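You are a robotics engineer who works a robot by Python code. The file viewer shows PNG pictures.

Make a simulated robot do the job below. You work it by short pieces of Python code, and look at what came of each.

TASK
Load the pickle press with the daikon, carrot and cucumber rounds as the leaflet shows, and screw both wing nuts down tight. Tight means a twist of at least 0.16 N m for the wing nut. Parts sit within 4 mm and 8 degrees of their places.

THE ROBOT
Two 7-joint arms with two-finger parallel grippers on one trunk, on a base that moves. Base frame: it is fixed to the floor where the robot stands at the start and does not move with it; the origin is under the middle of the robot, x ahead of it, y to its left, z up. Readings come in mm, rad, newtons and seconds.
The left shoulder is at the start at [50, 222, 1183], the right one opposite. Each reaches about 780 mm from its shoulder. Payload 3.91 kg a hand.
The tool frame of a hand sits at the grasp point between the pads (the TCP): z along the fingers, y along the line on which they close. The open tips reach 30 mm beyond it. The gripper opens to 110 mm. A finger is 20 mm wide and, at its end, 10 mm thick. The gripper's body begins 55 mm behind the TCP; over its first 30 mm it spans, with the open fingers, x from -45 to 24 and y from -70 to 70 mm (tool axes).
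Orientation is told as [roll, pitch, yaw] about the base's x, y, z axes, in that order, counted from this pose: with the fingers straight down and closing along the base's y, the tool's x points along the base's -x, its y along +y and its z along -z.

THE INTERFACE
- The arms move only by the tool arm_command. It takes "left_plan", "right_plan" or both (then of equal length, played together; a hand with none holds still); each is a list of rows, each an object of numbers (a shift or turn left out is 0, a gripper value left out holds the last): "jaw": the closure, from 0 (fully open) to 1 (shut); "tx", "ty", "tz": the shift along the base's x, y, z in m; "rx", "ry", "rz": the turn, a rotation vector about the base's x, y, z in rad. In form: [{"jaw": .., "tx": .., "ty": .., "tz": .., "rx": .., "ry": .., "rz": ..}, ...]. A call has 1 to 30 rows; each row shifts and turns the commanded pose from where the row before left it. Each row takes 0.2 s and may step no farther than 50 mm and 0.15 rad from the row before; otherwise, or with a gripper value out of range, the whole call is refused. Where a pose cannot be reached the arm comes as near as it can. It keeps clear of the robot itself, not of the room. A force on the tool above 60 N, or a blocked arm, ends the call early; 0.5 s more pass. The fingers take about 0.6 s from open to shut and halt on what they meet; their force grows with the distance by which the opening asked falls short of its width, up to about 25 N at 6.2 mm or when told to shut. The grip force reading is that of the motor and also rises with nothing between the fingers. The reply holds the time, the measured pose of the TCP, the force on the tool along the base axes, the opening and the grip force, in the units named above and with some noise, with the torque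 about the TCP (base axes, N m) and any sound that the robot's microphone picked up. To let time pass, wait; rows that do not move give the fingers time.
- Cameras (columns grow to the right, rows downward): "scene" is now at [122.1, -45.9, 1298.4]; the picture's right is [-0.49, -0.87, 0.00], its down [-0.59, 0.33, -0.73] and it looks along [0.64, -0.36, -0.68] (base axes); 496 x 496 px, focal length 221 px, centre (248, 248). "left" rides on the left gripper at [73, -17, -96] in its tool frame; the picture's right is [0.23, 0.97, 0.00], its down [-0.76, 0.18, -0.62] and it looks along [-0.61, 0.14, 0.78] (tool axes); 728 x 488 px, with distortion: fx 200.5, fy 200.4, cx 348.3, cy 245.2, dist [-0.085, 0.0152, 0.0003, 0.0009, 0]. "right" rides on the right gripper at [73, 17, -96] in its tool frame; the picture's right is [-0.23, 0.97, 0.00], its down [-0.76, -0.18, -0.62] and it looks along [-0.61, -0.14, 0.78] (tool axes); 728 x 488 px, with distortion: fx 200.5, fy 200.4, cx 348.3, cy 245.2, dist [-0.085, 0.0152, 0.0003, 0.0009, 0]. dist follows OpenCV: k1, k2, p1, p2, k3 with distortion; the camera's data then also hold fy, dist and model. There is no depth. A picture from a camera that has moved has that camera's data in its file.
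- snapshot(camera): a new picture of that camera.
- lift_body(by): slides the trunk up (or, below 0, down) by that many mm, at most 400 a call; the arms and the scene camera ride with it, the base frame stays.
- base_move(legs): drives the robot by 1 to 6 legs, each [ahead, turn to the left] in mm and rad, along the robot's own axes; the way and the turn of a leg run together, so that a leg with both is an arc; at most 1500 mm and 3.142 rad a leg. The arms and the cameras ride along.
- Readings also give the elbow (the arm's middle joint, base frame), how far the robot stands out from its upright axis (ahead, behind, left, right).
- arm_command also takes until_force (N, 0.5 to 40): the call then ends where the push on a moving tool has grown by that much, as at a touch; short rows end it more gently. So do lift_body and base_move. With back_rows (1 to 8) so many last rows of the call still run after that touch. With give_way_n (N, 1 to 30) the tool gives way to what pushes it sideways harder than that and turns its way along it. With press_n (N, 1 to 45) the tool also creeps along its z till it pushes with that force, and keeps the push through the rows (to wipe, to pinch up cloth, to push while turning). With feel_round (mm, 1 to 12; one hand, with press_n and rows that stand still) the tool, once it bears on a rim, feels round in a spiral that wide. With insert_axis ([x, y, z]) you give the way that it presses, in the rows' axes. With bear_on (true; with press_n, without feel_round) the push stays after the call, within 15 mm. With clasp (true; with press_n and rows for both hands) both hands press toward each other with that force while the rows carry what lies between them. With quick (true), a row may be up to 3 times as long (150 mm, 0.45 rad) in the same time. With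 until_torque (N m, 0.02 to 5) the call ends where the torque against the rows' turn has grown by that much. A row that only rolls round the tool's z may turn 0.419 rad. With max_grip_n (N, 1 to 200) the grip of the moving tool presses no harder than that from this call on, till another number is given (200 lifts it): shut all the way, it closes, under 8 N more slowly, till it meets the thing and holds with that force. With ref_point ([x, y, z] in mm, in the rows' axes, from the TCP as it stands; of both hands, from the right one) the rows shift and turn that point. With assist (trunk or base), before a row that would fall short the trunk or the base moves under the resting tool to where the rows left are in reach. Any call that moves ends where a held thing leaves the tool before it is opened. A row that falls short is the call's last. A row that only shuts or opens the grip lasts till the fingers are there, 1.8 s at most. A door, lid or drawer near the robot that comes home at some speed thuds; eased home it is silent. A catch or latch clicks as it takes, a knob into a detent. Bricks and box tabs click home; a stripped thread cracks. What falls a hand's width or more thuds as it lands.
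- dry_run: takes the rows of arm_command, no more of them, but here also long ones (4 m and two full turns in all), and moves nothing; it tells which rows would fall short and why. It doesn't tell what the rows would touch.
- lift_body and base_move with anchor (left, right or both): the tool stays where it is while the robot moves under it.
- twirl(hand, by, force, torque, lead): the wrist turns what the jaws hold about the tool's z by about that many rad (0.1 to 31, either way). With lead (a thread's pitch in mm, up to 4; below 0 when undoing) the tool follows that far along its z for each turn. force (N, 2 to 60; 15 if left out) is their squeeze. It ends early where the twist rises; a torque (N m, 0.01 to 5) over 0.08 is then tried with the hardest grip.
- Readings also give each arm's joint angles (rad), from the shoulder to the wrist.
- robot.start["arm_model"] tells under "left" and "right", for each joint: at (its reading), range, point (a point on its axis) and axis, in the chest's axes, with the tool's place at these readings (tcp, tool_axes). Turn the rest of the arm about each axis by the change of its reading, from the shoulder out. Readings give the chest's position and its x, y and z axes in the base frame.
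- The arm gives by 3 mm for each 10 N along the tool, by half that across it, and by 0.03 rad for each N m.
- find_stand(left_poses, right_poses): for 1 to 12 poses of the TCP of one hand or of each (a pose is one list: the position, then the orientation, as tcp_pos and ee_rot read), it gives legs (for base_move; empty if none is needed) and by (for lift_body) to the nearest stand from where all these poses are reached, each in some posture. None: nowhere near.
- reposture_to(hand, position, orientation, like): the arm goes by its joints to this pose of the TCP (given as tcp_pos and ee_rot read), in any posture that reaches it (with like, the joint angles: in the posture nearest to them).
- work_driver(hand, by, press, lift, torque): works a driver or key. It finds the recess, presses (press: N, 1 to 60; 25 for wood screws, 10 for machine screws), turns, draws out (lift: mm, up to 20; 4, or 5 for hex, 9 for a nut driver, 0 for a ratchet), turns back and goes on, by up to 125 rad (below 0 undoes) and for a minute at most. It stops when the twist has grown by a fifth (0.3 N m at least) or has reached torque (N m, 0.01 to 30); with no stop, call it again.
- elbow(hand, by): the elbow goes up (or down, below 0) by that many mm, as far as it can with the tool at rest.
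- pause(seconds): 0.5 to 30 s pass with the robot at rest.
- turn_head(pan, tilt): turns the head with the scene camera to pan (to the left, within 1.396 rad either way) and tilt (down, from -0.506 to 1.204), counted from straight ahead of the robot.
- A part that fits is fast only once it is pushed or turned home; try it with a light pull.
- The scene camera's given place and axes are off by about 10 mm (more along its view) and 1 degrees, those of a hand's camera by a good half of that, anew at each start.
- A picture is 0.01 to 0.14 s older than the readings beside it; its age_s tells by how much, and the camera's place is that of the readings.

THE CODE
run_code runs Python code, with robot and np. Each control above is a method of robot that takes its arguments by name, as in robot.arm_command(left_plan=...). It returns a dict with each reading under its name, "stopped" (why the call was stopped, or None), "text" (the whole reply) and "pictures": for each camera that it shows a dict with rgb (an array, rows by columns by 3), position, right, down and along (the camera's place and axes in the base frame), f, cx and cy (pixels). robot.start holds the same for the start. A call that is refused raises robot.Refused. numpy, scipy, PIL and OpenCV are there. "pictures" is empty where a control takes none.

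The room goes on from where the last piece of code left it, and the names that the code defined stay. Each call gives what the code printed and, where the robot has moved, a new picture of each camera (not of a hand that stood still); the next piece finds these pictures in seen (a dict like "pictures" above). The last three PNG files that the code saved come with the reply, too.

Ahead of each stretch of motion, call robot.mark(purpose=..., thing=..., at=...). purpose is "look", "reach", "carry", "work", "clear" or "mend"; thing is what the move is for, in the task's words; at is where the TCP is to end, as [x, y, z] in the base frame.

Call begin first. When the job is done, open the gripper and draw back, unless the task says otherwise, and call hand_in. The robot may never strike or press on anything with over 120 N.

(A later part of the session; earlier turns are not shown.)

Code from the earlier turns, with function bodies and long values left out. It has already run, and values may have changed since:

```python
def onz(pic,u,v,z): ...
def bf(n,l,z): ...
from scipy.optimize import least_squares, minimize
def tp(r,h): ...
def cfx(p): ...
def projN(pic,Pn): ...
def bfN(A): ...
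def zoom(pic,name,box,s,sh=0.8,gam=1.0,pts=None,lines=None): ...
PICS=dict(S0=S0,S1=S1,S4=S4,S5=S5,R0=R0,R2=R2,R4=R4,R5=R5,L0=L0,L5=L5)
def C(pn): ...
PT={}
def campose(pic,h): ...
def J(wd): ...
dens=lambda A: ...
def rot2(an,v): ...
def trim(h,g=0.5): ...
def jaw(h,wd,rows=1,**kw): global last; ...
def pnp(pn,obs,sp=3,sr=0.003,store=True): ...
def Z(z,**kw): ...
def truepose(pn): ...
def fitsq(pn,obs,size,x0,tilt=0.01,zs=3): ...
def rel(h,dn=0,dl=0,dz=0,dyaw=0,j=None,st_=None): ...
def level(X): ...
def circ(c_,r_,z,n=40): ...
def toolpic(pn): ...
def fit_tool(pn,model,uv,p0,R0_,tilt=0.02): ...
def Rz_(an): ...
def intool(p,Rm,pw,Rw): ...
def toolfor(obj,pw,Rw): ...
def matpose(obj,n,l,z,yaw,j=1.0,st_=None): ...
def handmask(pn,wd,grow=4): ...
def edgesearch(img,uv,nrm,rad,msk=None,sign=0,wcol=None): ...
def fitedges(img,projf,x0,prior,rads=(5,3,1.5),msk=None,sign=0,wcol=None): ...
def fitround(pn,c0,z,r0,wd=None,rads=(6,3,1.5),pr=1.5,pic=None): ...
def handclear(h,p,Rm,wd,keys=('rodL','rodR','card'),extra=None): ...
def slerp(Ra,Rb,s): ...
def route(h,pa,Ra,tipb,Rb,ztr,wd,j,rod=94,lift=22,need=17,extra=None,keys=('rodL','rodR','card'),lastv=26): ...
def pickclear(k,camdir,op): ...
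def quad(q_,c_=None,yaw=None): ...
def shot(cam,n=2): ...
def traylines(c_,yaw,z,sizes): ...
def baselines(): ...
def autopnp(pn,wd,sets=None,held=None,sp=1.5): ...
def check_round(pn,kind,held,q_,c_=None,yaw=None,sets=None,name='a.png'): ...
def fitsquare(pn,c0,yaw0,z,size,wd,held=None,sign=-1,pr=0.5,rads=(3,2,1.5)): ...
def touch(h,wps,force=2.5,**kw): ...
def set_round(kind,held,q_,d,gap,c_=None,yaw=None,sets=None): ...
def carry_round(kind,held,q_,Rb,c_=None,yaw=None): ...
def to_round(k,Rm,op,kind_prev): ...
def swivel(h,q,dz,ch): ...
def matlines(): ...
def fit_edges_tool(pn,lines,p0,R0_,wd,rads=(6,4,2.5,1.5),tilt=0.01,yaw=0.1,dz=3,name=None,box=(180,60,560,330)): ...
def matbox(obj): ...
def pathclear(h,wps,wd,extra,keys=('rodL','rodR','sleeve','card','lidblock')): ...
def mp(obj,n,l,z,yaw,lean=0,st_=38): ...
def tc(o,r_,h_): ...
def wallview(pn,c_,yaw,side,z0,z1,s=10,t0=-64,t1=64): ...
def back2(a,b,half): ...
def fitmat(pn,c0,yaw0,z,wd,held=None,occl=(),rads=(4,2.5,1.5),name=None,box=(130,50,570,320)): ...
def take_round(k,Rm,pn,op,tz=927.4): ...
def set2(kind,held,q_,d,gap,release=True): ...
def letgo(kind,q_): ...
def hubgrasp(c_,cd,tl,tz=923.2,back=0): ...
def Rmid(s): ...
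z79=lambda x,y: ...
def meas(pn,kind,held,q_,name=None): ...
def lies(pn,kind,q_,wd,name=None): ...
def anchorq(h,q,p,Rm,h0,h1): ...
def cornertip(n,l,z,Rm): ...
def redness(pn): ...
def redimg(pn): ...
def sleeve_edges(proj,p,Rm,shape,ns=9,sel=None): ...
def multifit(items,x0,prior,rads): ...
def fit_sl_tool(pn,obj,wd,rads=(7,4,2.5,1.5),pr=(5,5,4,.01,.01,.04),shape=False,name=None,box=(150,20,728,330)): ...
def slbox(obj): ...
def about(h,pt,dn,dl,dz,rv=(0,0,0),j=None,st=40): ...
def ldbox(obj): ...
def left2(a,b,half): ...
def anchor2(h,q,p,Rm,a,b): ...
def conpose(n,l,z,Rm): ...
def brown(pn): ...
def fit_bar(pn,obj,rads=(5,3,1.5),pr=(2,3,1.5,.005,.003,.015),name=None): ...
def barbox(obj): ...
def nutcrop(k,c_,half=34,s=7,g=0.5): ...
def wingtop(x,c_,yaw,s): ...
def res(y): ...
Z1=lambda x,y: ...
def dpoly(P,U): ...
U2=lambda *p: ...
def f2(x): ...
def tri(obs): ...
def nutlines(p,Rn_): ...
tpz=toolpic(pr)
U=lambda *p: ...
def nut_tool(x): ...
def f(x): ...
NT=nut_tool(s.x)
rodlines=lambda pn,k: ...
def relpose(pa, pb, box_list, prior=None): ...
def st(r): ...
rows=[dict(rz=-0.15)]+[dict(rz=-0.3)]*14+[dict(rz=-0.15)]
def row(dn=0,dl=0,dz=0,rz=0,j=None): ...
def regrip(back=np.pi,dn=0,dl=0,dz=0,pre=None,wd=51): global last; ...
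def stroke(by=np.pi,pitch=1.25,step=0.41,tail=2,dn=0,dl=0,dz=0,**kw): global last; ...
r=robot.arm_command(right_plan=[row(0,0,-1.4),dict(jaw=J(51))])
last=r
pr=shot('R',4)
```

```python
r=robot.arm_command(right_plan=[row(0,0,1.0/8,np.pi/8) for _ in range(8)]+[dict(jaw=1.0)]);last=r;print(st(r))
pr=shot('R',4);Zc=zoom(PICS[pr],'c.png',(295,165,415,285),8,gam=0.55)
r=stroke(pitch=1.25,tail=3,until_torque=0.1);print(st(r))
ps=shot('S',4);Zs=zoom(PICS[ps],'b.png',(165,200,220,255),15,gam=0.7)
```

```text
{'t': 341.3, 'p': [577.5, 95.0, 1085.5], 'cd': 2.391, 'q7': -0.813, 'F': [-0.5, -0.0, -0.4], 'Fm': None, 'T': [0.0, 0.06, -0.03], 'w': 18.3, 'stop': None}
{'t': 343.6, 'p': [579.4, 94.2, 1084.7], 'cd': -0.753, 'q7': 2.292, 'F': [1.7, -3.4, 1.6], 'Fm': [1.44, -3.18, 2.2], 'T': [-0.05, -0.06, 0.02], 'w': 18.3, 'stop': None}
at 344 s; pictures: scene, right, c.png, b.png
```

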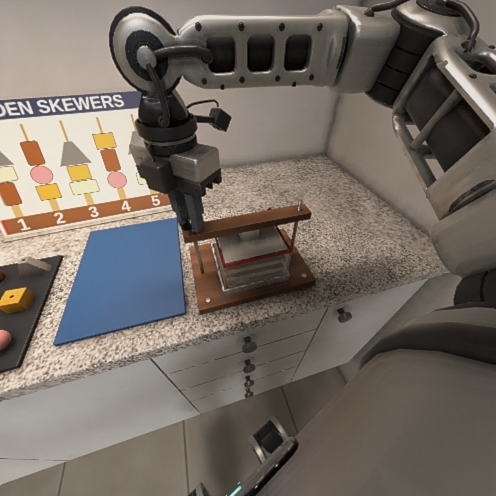

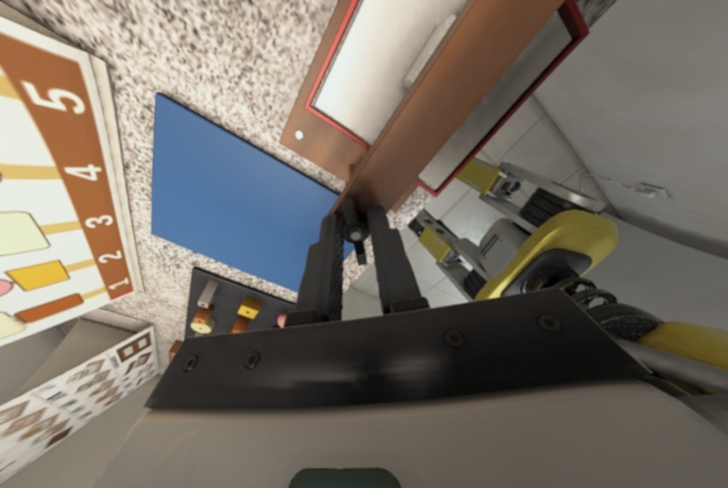

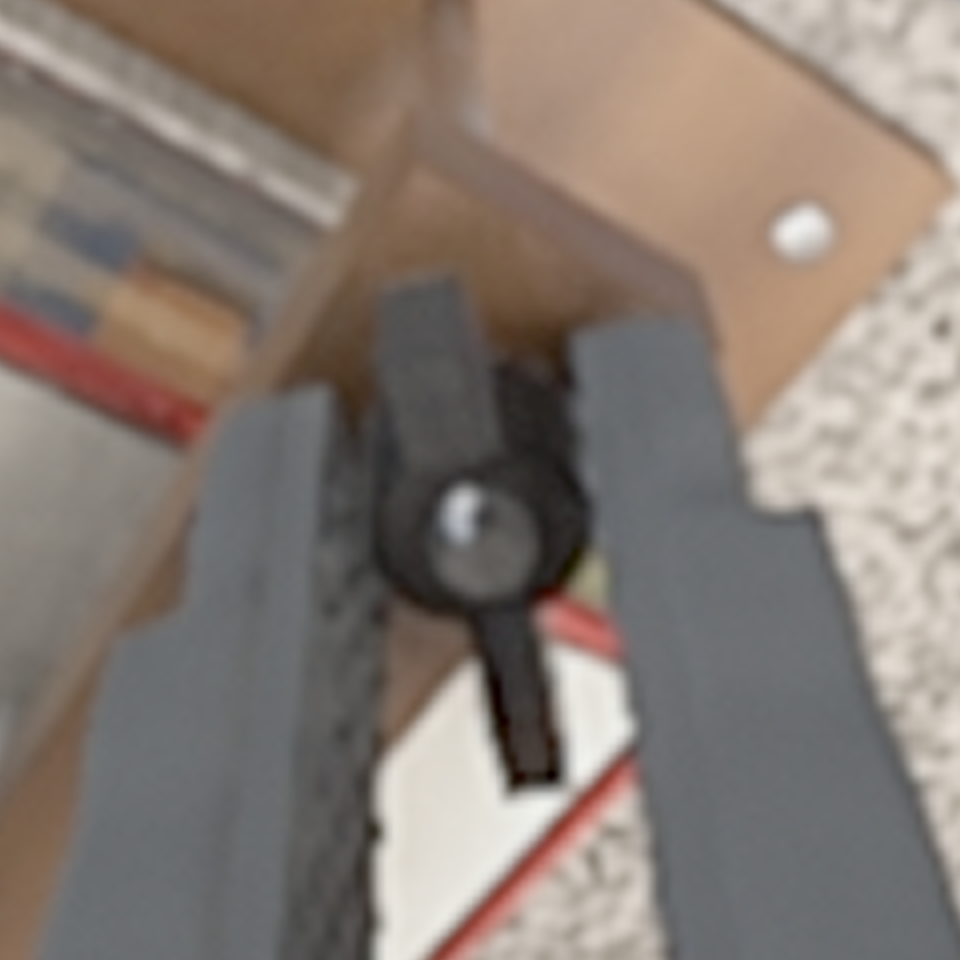

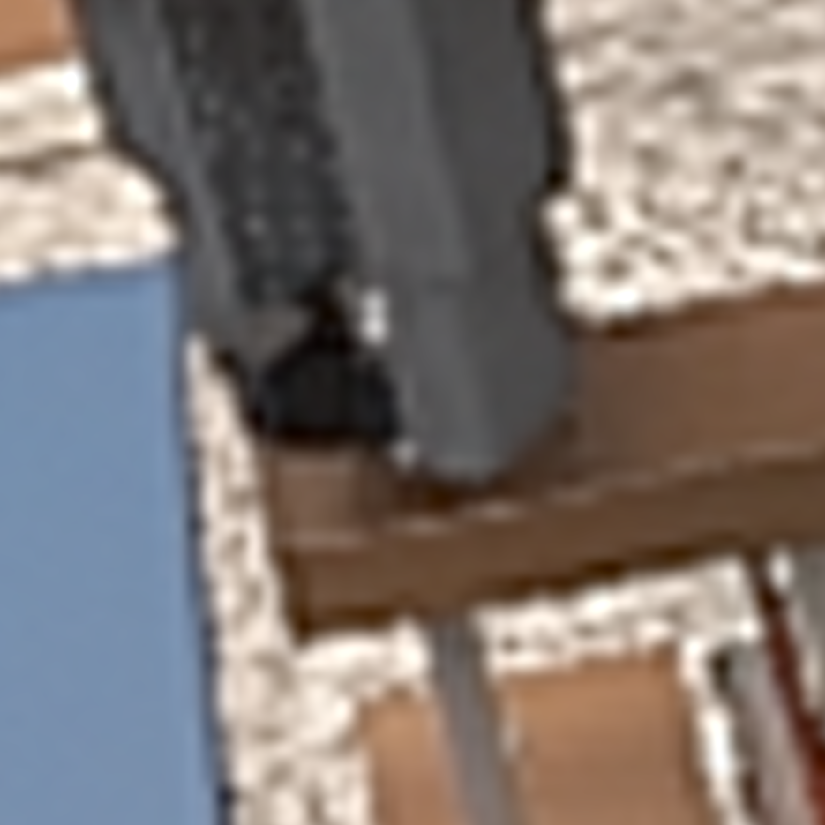

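```python
for i in range(3):
    r=regrip(dn=0.1 if i==0 else 0,dl=-0.22 if i==0 else 0);print(' grip',st(r))
    r=stroke(pitch=1.25,tail=3,until_torque=0.1);print(st(r))
    if r['stopped']: break
pr=shot('R',6);Zc=zoom(PICS[pr],'c.png',(325,185,385,275),11,gam=0.55);zoom(PICS['R171'],'b.png',(325,185,385,275),11,gam=0.55);print(pr,cfx(campose(PICS[pr],'right')[0]).round(1))
```

```text
grip {'t': 347.0, 'p': [577.9, 96.1, 1084.0], 'cd': 2.391, 'q7': -0.813, 'F': [1.0, 1.2, -0.2], 'Fm': None, 'T': [-0.04, -0.01, -0.02], 'w': 18.3, 'stop': None}
{'t': 349.3, 'p': [579.2, 93.9, 1083.8], 'cd': -0.755, 'q7': 2.3, 'F': [3.0, -1.7, 2.1], 'Fm': [3.95, -1.09, 2.83], 'T': [-0.06, -0.02, 0.02], 'w': 18.3, 'stop': None}
 grip {'t': 353.1, 'p': [576.5, 93.8, 1083.7], 'cd': 2.393, 'q7': -0.815, 'F': [0.5, 0.4, -0.2], 'Fm': None, 'T': [-0.04, -0.03, -0.01], 'w': 18.8, 'stop': None}
{'t': 355.4, 'p': [577.1, 95.5, 1082.1], 'cd': -0.759, 'q7': 2.304, 'F': [2.0, -2.0, 0.4], 'Fm': [2.17, -1.21, 0.04], 'T': [0.01, -0.02, 0.05], 'w': 18.8, 'stop': None}
 grip {'t': 358.6, 'p': [577.1, 95.3, 1084.5], 'cd': 2.389, 'q7': -0.808, 'F': [0.6, 1.7, 0.0], 'Fm': None, 'T': [0.0, 0.03, 0.01], 'w': 18.7, 'stop': None}
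{'t': 360.9, 'p': [577.6, 95.6, 1081.3], 'cd': -0.754, 'q7': 2.3, 'F': [3.0, -0.6, 0.8], 'Fm': [2.1, -0.59, 0.45], 'T': [-0.05, -0.01, 0.0], 'w': 18.7, 'stop': None}
R175 [ 577.7   94.7 1082.4]
at 361 s; pictures: scene, c.png, b.png
```

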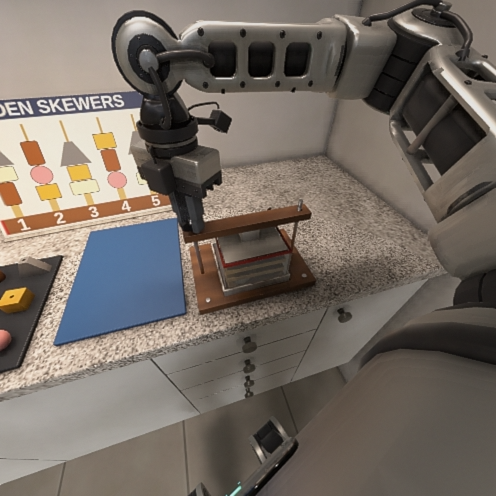

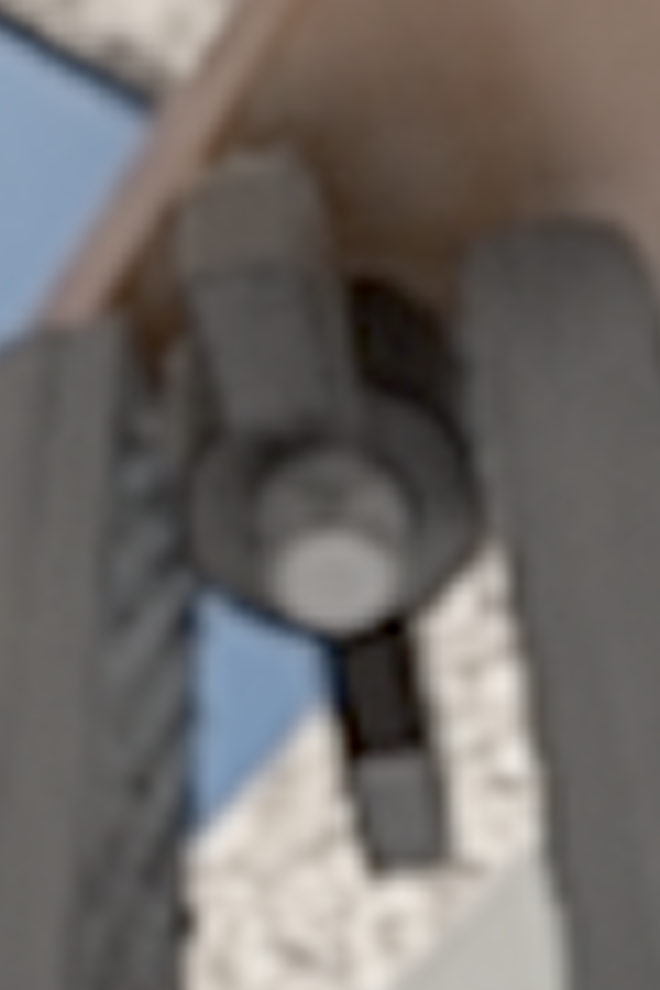

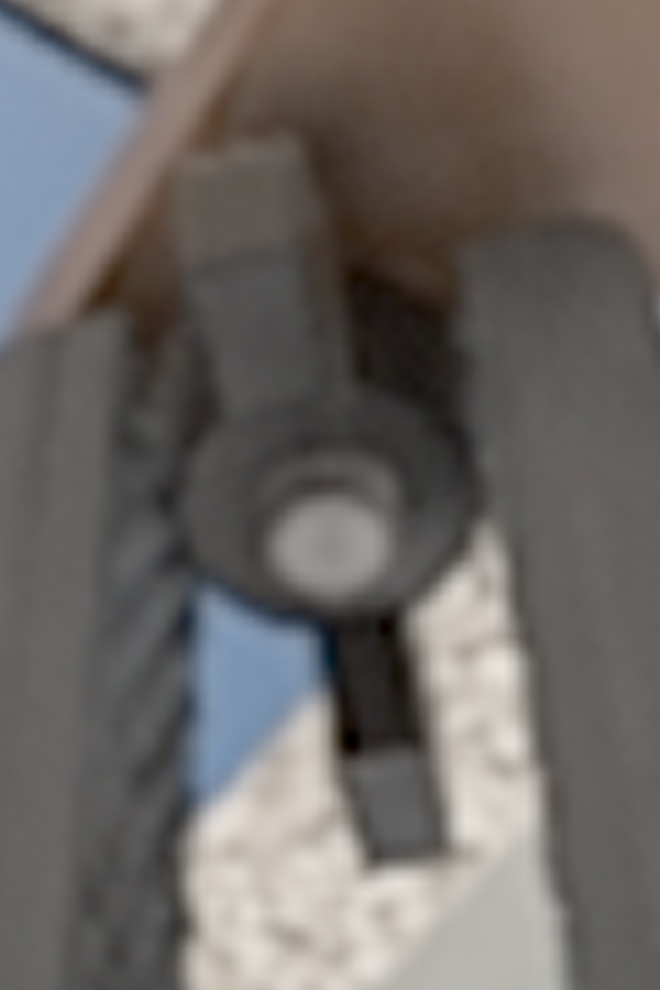

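```python
Za=zoom(PICS[pr],'a.png',(260,0,620,240),3,gam=0.7,pts=[projN(C(pr),bfN(np.array([PT[k]])))[0] for k in ('sBL','bBL','vBL','vFL','rodL0','rodL1')])
Zc=zoom(PICS[pr],'c.png',(325,185,385,275),11,gam=0.45,sh=1.2)
tpz=toolpic(pr)
def rayz(uv,z):  # point in tool frame at tool z
    return onz(tpz,*uv,z)
for z in (13,14,15,16,17): print(z,'rod top',np.round(rayz(Zc(337,580),z),1), 'width',np.linalg.norm(rayz(Zc(272,580),z)-rayz(Zc(402,580),z)).round(2))
for z in (20,21,22): print(z,'hub top',np.round(rayz(Zc(335,510),z),1))
for z in (10,11,12): print(z,'wing',np.round(rayz(Zc(375,872),z),1),np.round(rayz(Zc(450,862),z),1),'near',np.round(rayz(Zc(183,277),z),1),np.round(rayz(Zc(290,265),z),1))
```

```text
13 rod top [ 0.2  0.2 13. ] width 7.13
14 rod top [-0.6  0.  14. ] width 7.2
15 rod top [-1.3 -0.1 15. ] width 7.27
16 rod top [-2.  -0.2 16. ] width 7.35
17 rod top [-2.7 -0.3 17. ] width 7.42
20 hub top [-0.   0.2 20. ]
21 hub top [-0.7  0.1 21. ]
22 hub top [-1.4 -0.  22. ]
10 wing [-19.2  -1.8  10. ] [-19.4   2.7  10. ] near [21.8 -2.9 10. ] [21.2  2.3 10. ]
11 wing [-20.1  -1.9  11. ] [-20.4   2.6  11. ] near [21.3 -3.  11. ] [20.7  2.2 11. ]
12 wing [-21.1  -2.1  12. ] [-21.3   2.5  12. ] near [20.8 -3.2 12. ] [20.2  2.1 12. ]
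at 361 s; pictures: a.png, c.png
```

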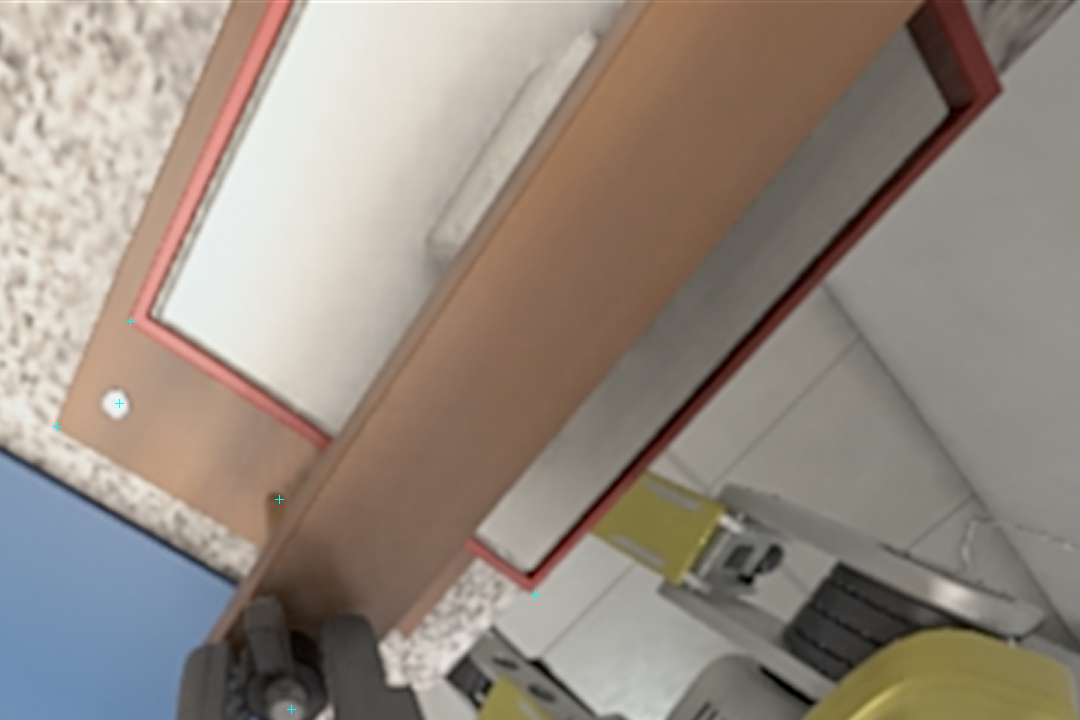

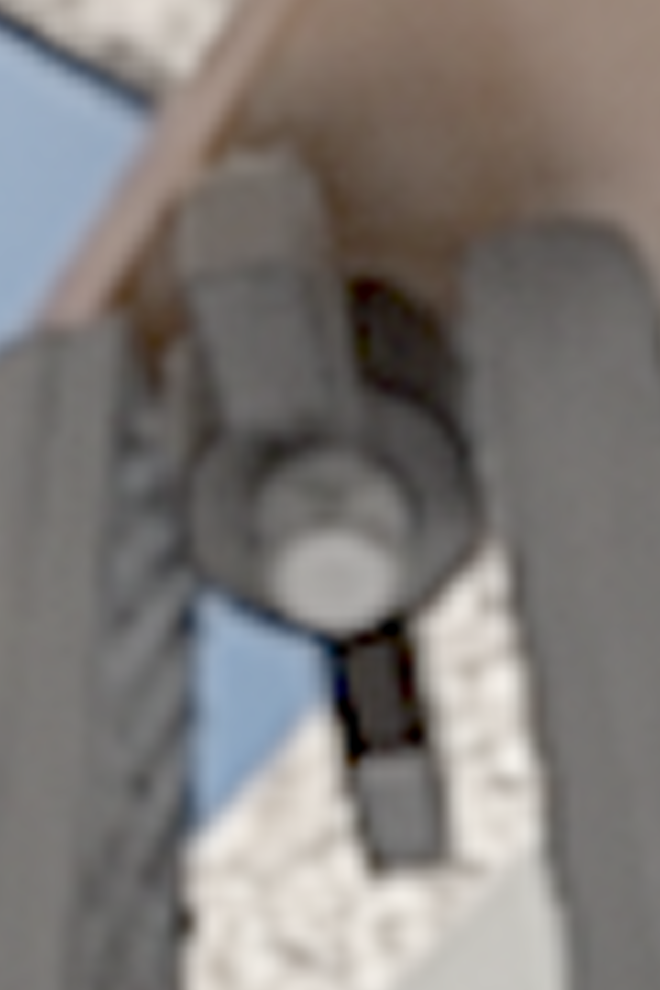

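```python
ps0=shot('S',8)
def cycles(n,first=None,thr=0.1,pitch=1.25,cen=True):
    d=dict(first or {})
    for i in range(n):
        r=regrip(**d);F0=cfx(np.array(r['right_force']))
        r=stroke(pitch=pitch,tail=2,until_torque=thr);s_=st(r);print(s_)
        if r['stopped']: return r
        Fm=np.array(s_['Fm']);d=dict(dn=float(np.clip(0.04*Fm[0],-.2,.2)),dl=float(np.clip(0.04*Fm[1],-.2,.2))) if cen else {}
    return r
r=cycles(5,dict(dn=0.15,dl=-0.05,dz=1.0))
pr=shot('R',6);Zc=zoom(PICS[pr],'c.png',(325,185,385,275),11,gam=0.45,sh=1.2);print(pr,cfx(campose(PICS[pr],'right')[0]).round(1))
ps=shot('S',8);Zs=zoom(PICS[ps],'b.png',(170,190,330,270),6.5,gam=0.7);zoom(PICS[ps0],'a.png',(170,190,330,270),6.5,gam=0.7)
```

```text
{'t': 366.2, 'p': [578.6, 95.5, 1081.3], 'cd': -0.76, 'q7': 2.307, 'F': [3.0, -4.1, 0.4], 'Fm': [2.24, -3.55, -0.2], 'T': [-0.09, -0.11, 0.04], 'w': 18.7, 'stop': None}
{'t': 371.9, 'p': [577.6, 94.6, 1081.5], 'cd': -0.756, 'q7': 2.3, 'F': [1.9, -0.8, 0.7], 'Fm': [2.84, -0.42, 0.55], 'T': [-0.03, -0.14, 0.05], 'w': 18.7, 'stop': None}
{'t': 377.2, 'p': [577.4, 94.9, 1080.1], 'cd': -0.756, 'q7': 2.302, 'F': [-0.2, -3.6, 0.1], 'Fm': [0.7, -2.32, -0.21], 'T': [-0.05, -0.04, 0.03], 'w': 18.7, 'stop': None}
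{'t': 381.5, 'p': [576.7, 94.9, 1081.7], 'cd': 1.732, 'q7': -0.157, 'F': [-0.1, -0.0, 1.0], 'Fm': None, 'T': [0.01, -0.01, -0.01], 'w': 17.9, 'stop': 'stopped in row 4 (right hand): the torque grew by the amount asked; the commanded pose is now the measured one'}
R177 [ 577.8   94.9 1082.4]
at 381 s; pictures: scene, right, c.png, b.png, a.png
```

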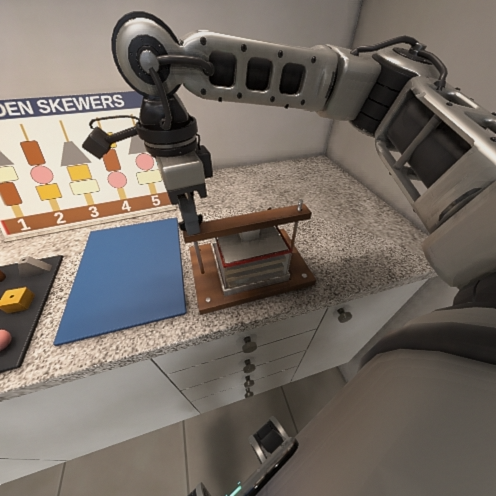

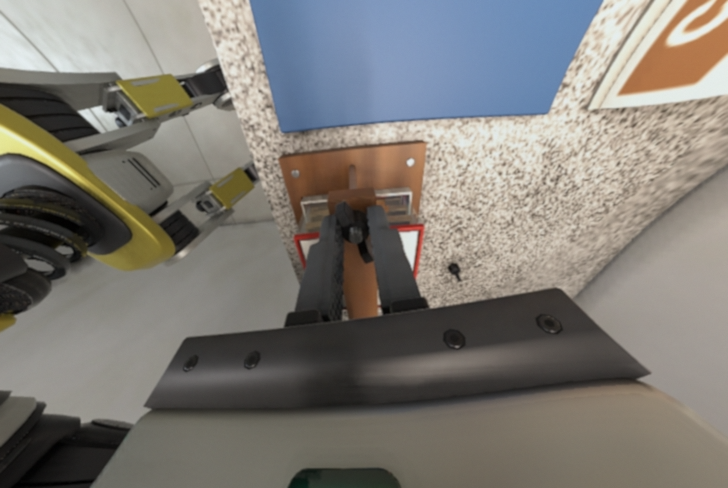

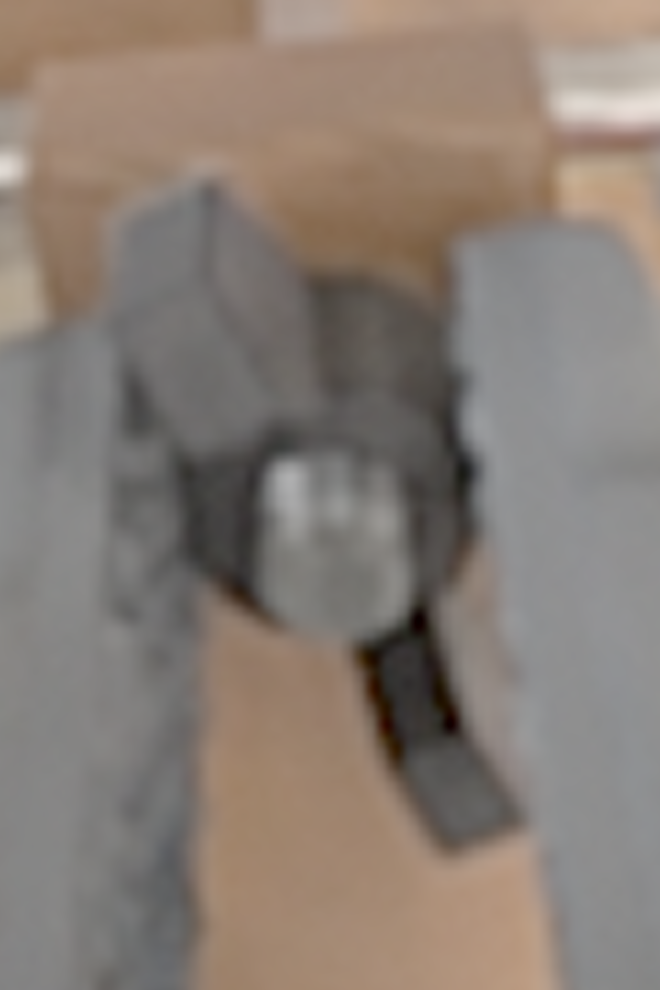

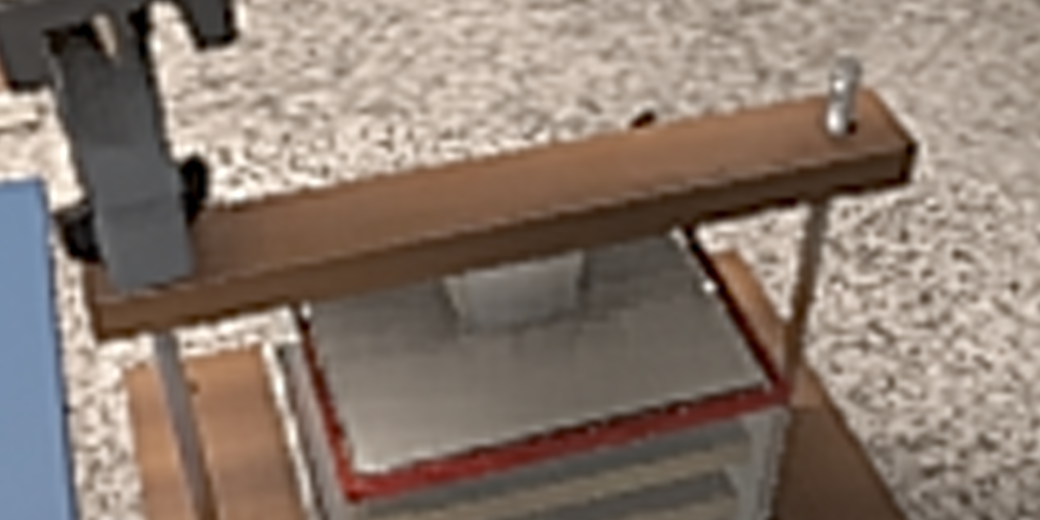

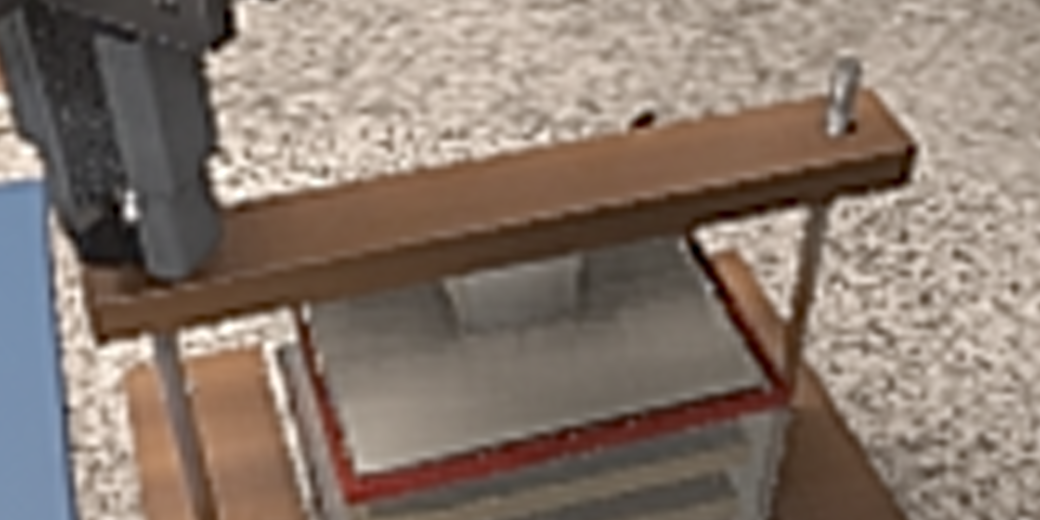

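```python
print([k for k in PICS if k[0]=='R'][-9:])
Zq=lambda x,y:(295+x/8,165+y/8)
ta,tb=toolpic('R172'),toolpic('R173')
Q=np.diag([-1,-1,1.])
def tri2(ua,ub,off=(0,0,1.0)):
    s=least_squares(lambda X:np.r_[projN(ta,X[None])[0]-ua,projN(tb,(Q@X+off)[None])[0]-ub],[0,0,30.]);return s.x.round(2),s.fun.round(1)
print('bar corner',tri2(Zq(243,478),Zq(697,272)))
print('rod top',tri2(Zq(482,555),Zq(485,555)))
print('hub top',tri2(Zq(480,522),Zq(480,530)))
print('wing',tri2(Zq(508,790),Zq(468,352)),tri2(Zq(570,783),Zq(385,360)),tri2(Zq(380,350),Zq(565,785)),tri2(Zq(465,338),Zq(508,795)))
zoom(PICS['R172'],'a.png',(315,180,395,275),11,gam=0.5);zoom(PICS['R173'],'b.png',(315,175,395,275),11,gam=0.5)
```

```text
['R165', 'R167', 'R169', 'R170', 'R171', 'R172', 'R173', 'R175', 'R177']
bar corner (array([ -5.24, -22.3 ,  44.16]), array([ 1.6, -0.2,  1.5,  0.1]))
rod top (array([ 0.38, -0.05, 16.27]), array([-0.2,  0. , -0.2,  0. ]))
hub top (array([ 0.71,  0.14, 20.24]), array([ 0.1, -0. ,  0.1, -0. ]))
wing (array([-19.83,  -2.81,  11.38]), array([-0.8,  0. , -0.7,  0. ])) (array([-20.42,   2.61,  11.53]), array([-0.4,  0. , -0.3,  0. ])) (array([21.67, -2.39, 11.62]), array([ 0.1, -0. ,  0.2, -0. ])) (array([21.39,  3.  , 11.42]), array([-0.6,  0. , -0.7,  0. ]))
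at 381 s; pictures: a.png, b.png
```

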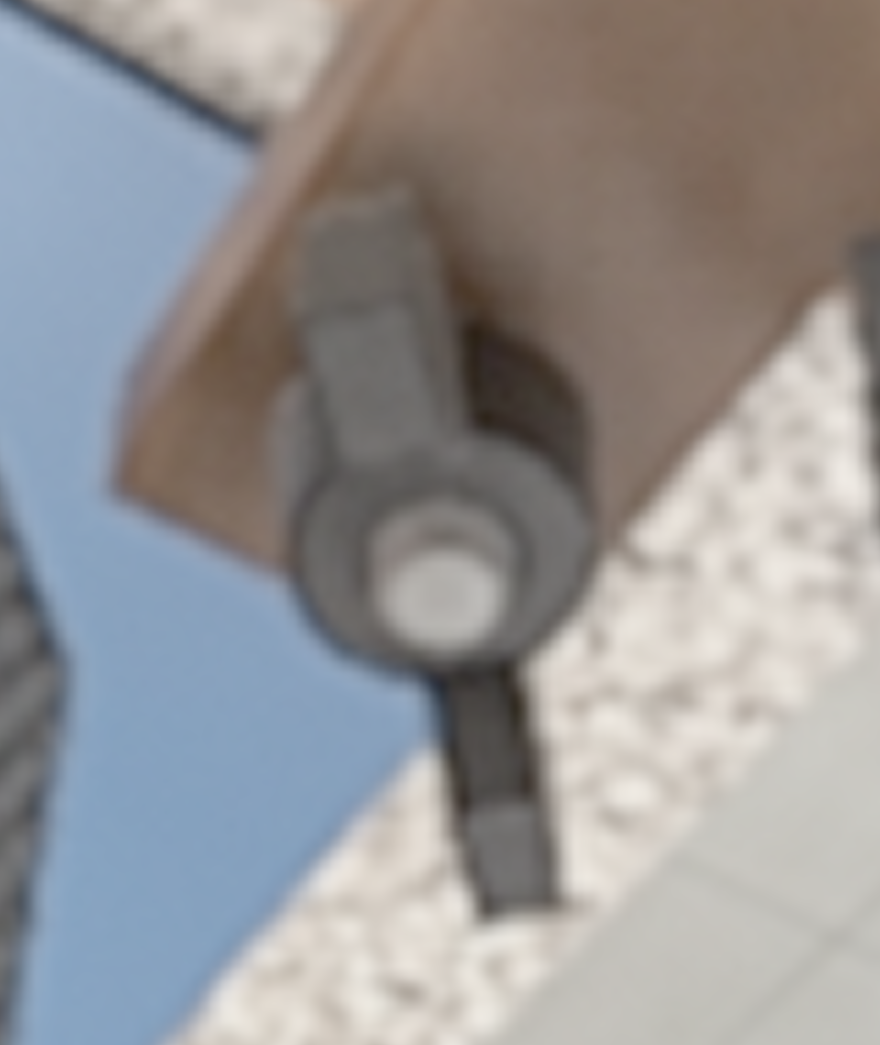

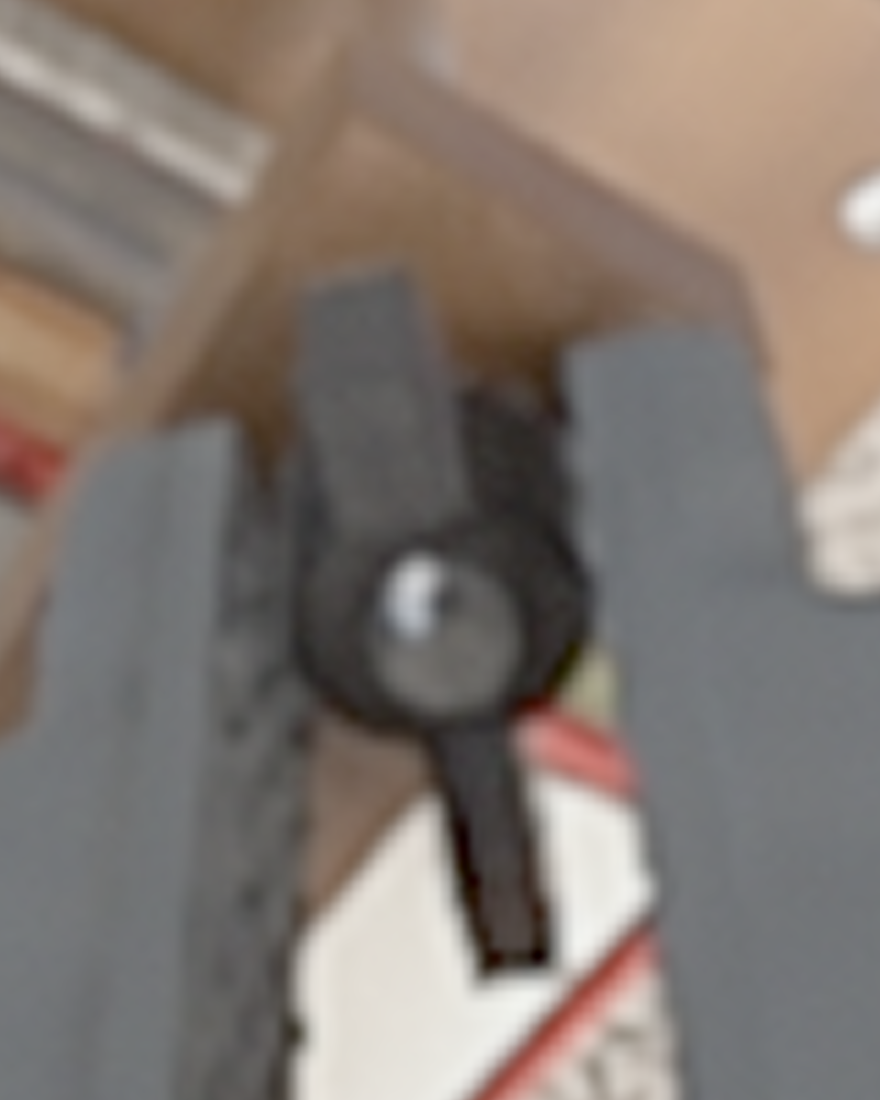

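```python
ZA=lambda x,y:(315+x/11,180+y/11);ZB=lambda x,y:(315+x/11,175+y/11)
print('bar corner',tri2(ZA(113,490),ZB(756,342)))
print('rod top',tri2(ZA(441,597),ZB(447,650)))
Zc=zoom(PICS['R177'],'c.png',(320,180,390,275),11,gam=0.45,sh=1.0)
tpz=toolpic('R177')
for z in (11,12,13,14): print(z,'rod top',np.round(rayz(Zc(390,640),z),1))
for z in (10,11,12): print(z,'wing',np.round(rayz(Zc(502,912),z),1),np.round(rayz(Zc(582,880),z),1),'near',np.round(rayz(Zc(165,380),z),1),np.round(rayz(Zc(258,332),z),1))
```

```text
bar corner (array([ -2.21, -21.76,  39.45]), array([ 0.6, -0.1,  0.6,  0. ]))
rod top (array([ 0.32, -0.12, 16.48]), array([-0.1,  0. , -0.1,  0. ]))
11 rod top [ 1.3  0.2 11. ]
12 rod top [ 0.6  0.1 12. ]
13 rod top [-0.1 -0.  13. ]
14 rod top [-0.9 -0.1 14. ]
10 wing [-19.    2.6  10. ] [-17.5   7.6  10. ] near [20.1 -7.  10. ] [21.6 -1.9 10. ]
11 wing [-19.9   2.5  11. ] [-18.5   7.5  11. ] near [19.5 -7.2 11. ] [21.  -2.1 11. ]
12 wing [-20.9   2.4  12. ] [-19.4   7.5  12. ] near [19.  -7.4 12. ] [20.5 -2.2 12. ]
at 381 s; pictures: c.png
```

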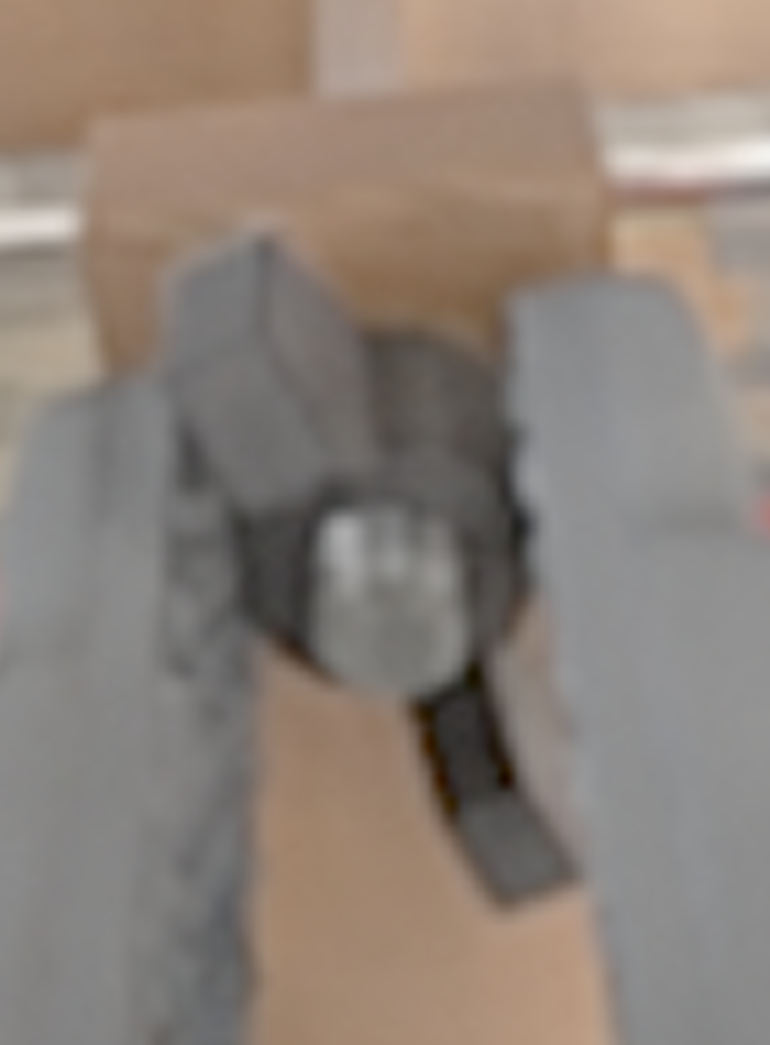

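```python
print(last['text'])
r=robot.arm_command(right_plan=[row(0,0,-0.005,-0.025)]*16,until_torque=0.2);last=r;print(st(r));print(r['text'].split('stops so far')[-1])
pr=shot('R',6);Zc=zoom(PICS[pr],'c.png',(320,180,390,275),11,gam=0.45,sh=1.0);print(pr)
```

```text
time_s: 381.5
left_tcp_pos: [489.6, 303.3, 1070.7]
left_ee_rot: [0.0, -0.002, -0.566]
left_force: [-1.3, -0.3, -0.4]
left_ft_torque: [0.01, 0.0, -0.05]
left_grip_width: 44.1
left_finger_force: 0.1
left_joint angles: [1.422, 1.464, -1.094, 2.295, 1.782, -1.824, 0.363]
left_elbow: [307.6, 515.2, 1182.6]
right_tcp_pos: [564.3, -152.3, 1081.7]
right_ee_rot: [-0.002, -0.003, -1.836]
right_force: [-0.1, 0.0, 1.0]
right_ft_torque: [0.01, -0.01, -0.01]
right_grip_width: 17.9
right_finger_force: 25.3
right_joint angles: [1.752, 0.667, -1.494, 1.871, -1.375, 1.71, -0.157]
right_elbow: [430.2, -401.6, 1229.2]
right joints allow a turn about the tool's z of: [3.142, -2.793]
trunk travel left (down, up): [-424.0, 58.0]
robot x, y, heading: [167.0, 13.0, -0.079]
stands out: [467.0, 293.0, 581.0, 450.0]
chest position: [169.7, 8.4, 1181.6]
chest axes: [[0.9971, -0.0764, 0.0], [0.0764, 0.9971, -0.0001], [0.0, 0.0001, 1.0]]
head pan, tilt: [-0.621, 0.801]
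stops so far: 1
stopped in row 4 (right hand): the torque grew by the amount asked; the commanded pose is now the measured one
{'t': 387.2, 'p': [578.1, 94.2, 1082.2], 'cd': 1.458, 'q7': 0.112, 'F': [-0.6, -0.5, -0.1], 'Fm': None, 'T': [0.01, -0.01, -0.08], 'w': 17.9, 'stop': 'stopped in row 13 (right hand): the torque grew by the amount asked; the commanded pose is now the measured one'}
: 1
stopped in row 13 (right hand): the torque grew by the amount asked; the commanded pose is now the measured one
R179
at 387 s; pictures: scene, right, c.png
```

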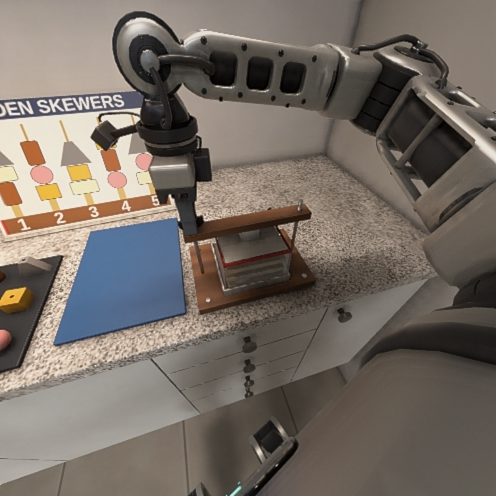

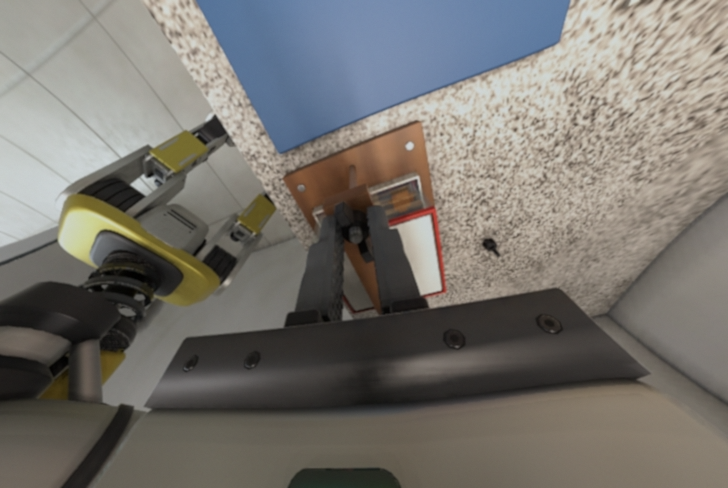

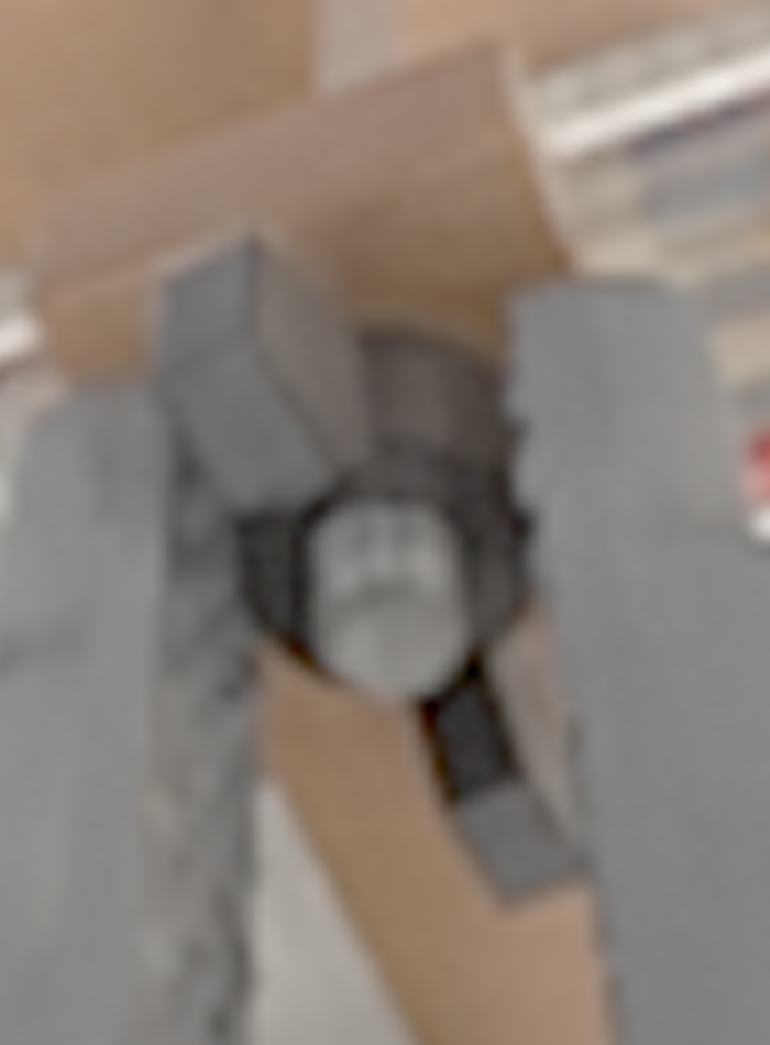

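```python
def tz_mean(n=3):
    global last
    v=[]
    for _ in range(n):
        last=robot.arm_command(right_plan=[row()]);v.append(last['right_ft_torque'][2])
    return v
for i in range(6):
    r=robot.arm_command(right_plan=[row(0,0,0,-0.006),row()]);last=r;v=[r['right_ft_torque'][2]]+tz_mean(1)
    s_=st(last);print(i,v,s_['cd'],s_['q7'],s_['w'],s_['t'],[l for l in r['text'].split('\n') if 'sound' in l.lower() or 'heard' in l.lower()])
    if np.mean(v)>0.22: break
```

```text
0 [-0.01, -0.04] 1.458 0.112 17.9 387.9 []
1 [0.15, 0.14] 1.455 0.115 17.9 388.7 []
2 [0.23, 0.18] 1.454 0.119 17.9 389.5 []
3 [0.22, 0.24] 1.448 0.124 17.9 390.4 []
at 390 s; pictures: scene
```

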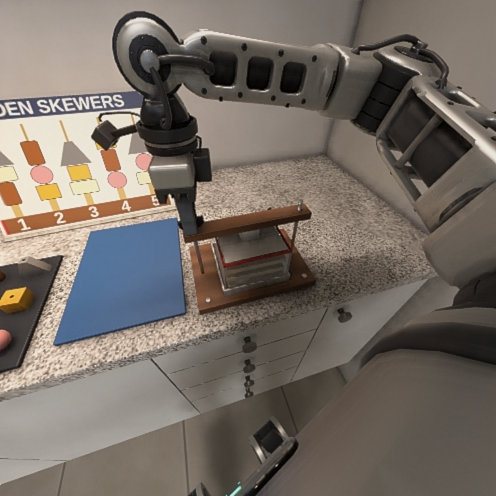

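```python
r=robot.arm_command(right_plan=[row(0,0,0,-0.02)]*3+[row()]);last=r;v=[r['right_ft_torque'][2]]+tz_mean(2);print(v,st(last));print(r['text'].split('stops so far')[-1])
pr=shot('R',6);Zc=zoom(PICS[pr],'c.png',(320,180,390,275),11,gam=0.45,sh=1.0);print(pr)
```

```text
[0.19, 0.2, 0.15] {'t': 391.9, 'p': [578.2, 94.2, 1082.3], 'cd': 1.385, 'q7': 0.187, 'F': [0.2, -0.0, -0.1], 'Fm': [0.29, -0.02, 0.14], 'T': [-0.04, 0.0, 0.15], 'w': 17.9, 'stop': None}
: 1
R180
at 392 s; pictures: scene, right, c.png
```

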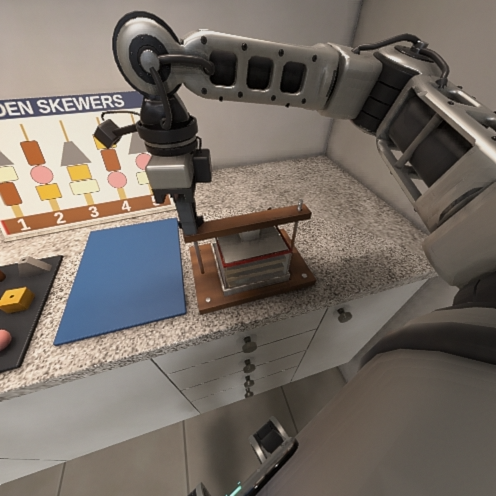

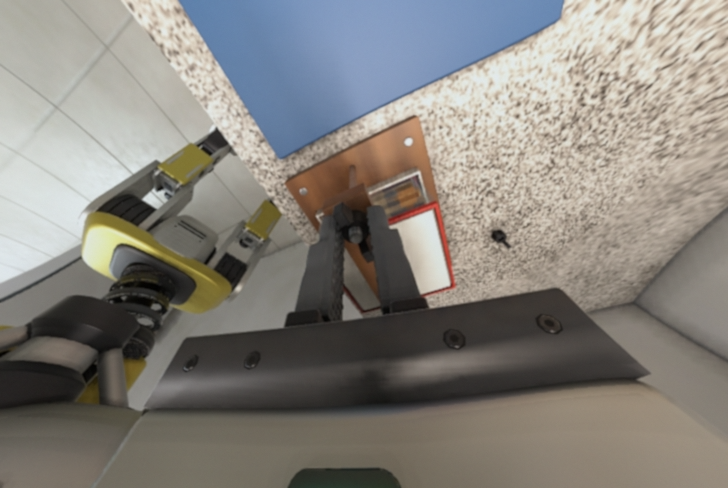

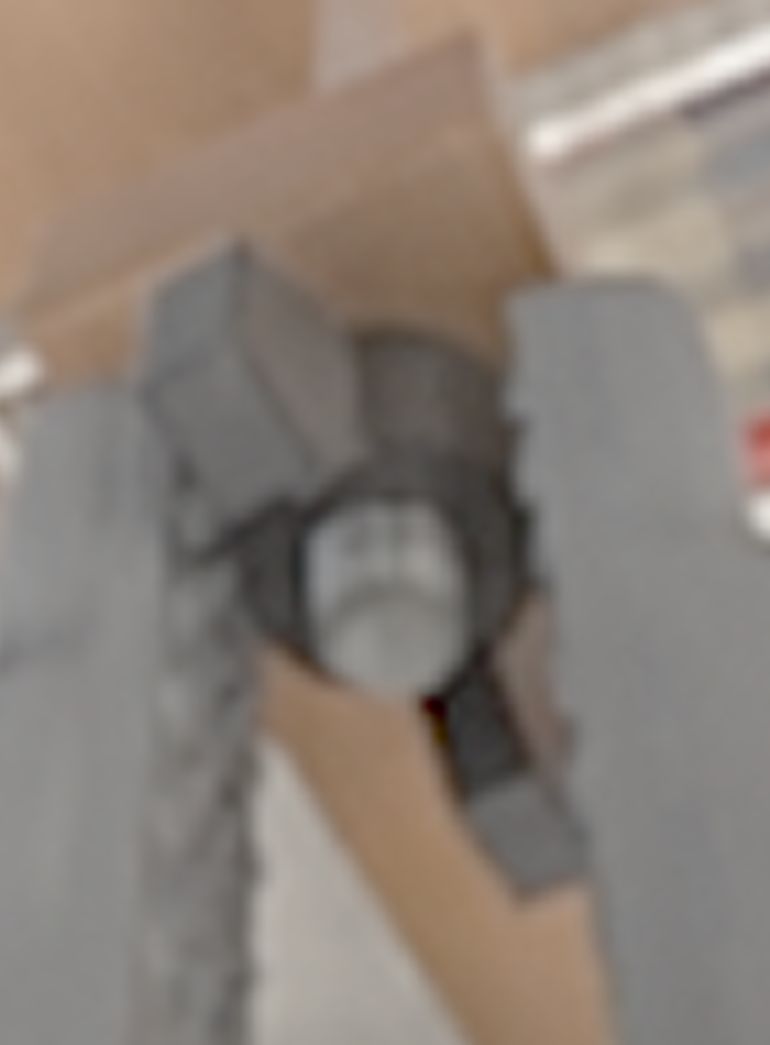

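```python
r=robot.arm_command(right_plan=[row(0,0,0,-0.035)]*10+[row()],until_torque=0.1);last=r;print(st(r));print(r['text'].split('stops so far')[-1])
if not r['stopped']: print(tz_mean(2))
pr=shot('R',6);Zc=zoom(PICS[pr],'c.png',(320,180,390,275),11,gam=0.45,sh=1.0);print(pr)
```

```text
{'t': 394.9, 'p': [578.1, 94.0, 1082.6], 'cd': 1.085, 'q7': 0.483, 'F': [-1.1, -0.4, -0.4], 'Fm': None, 'T': [-0.05, -0.04, -0.05], 'w': 18.0, 'stop': 'stopped in row 9 (right hand): the torque grew by the amount asked; the commanded pose is now the measured one'}
: 1
stopped in row 9 (right hand): the torque grew by the amount asked; the commanded pose is now the measured one
R181
at 395 s; pictures: scene, right, c.png
```

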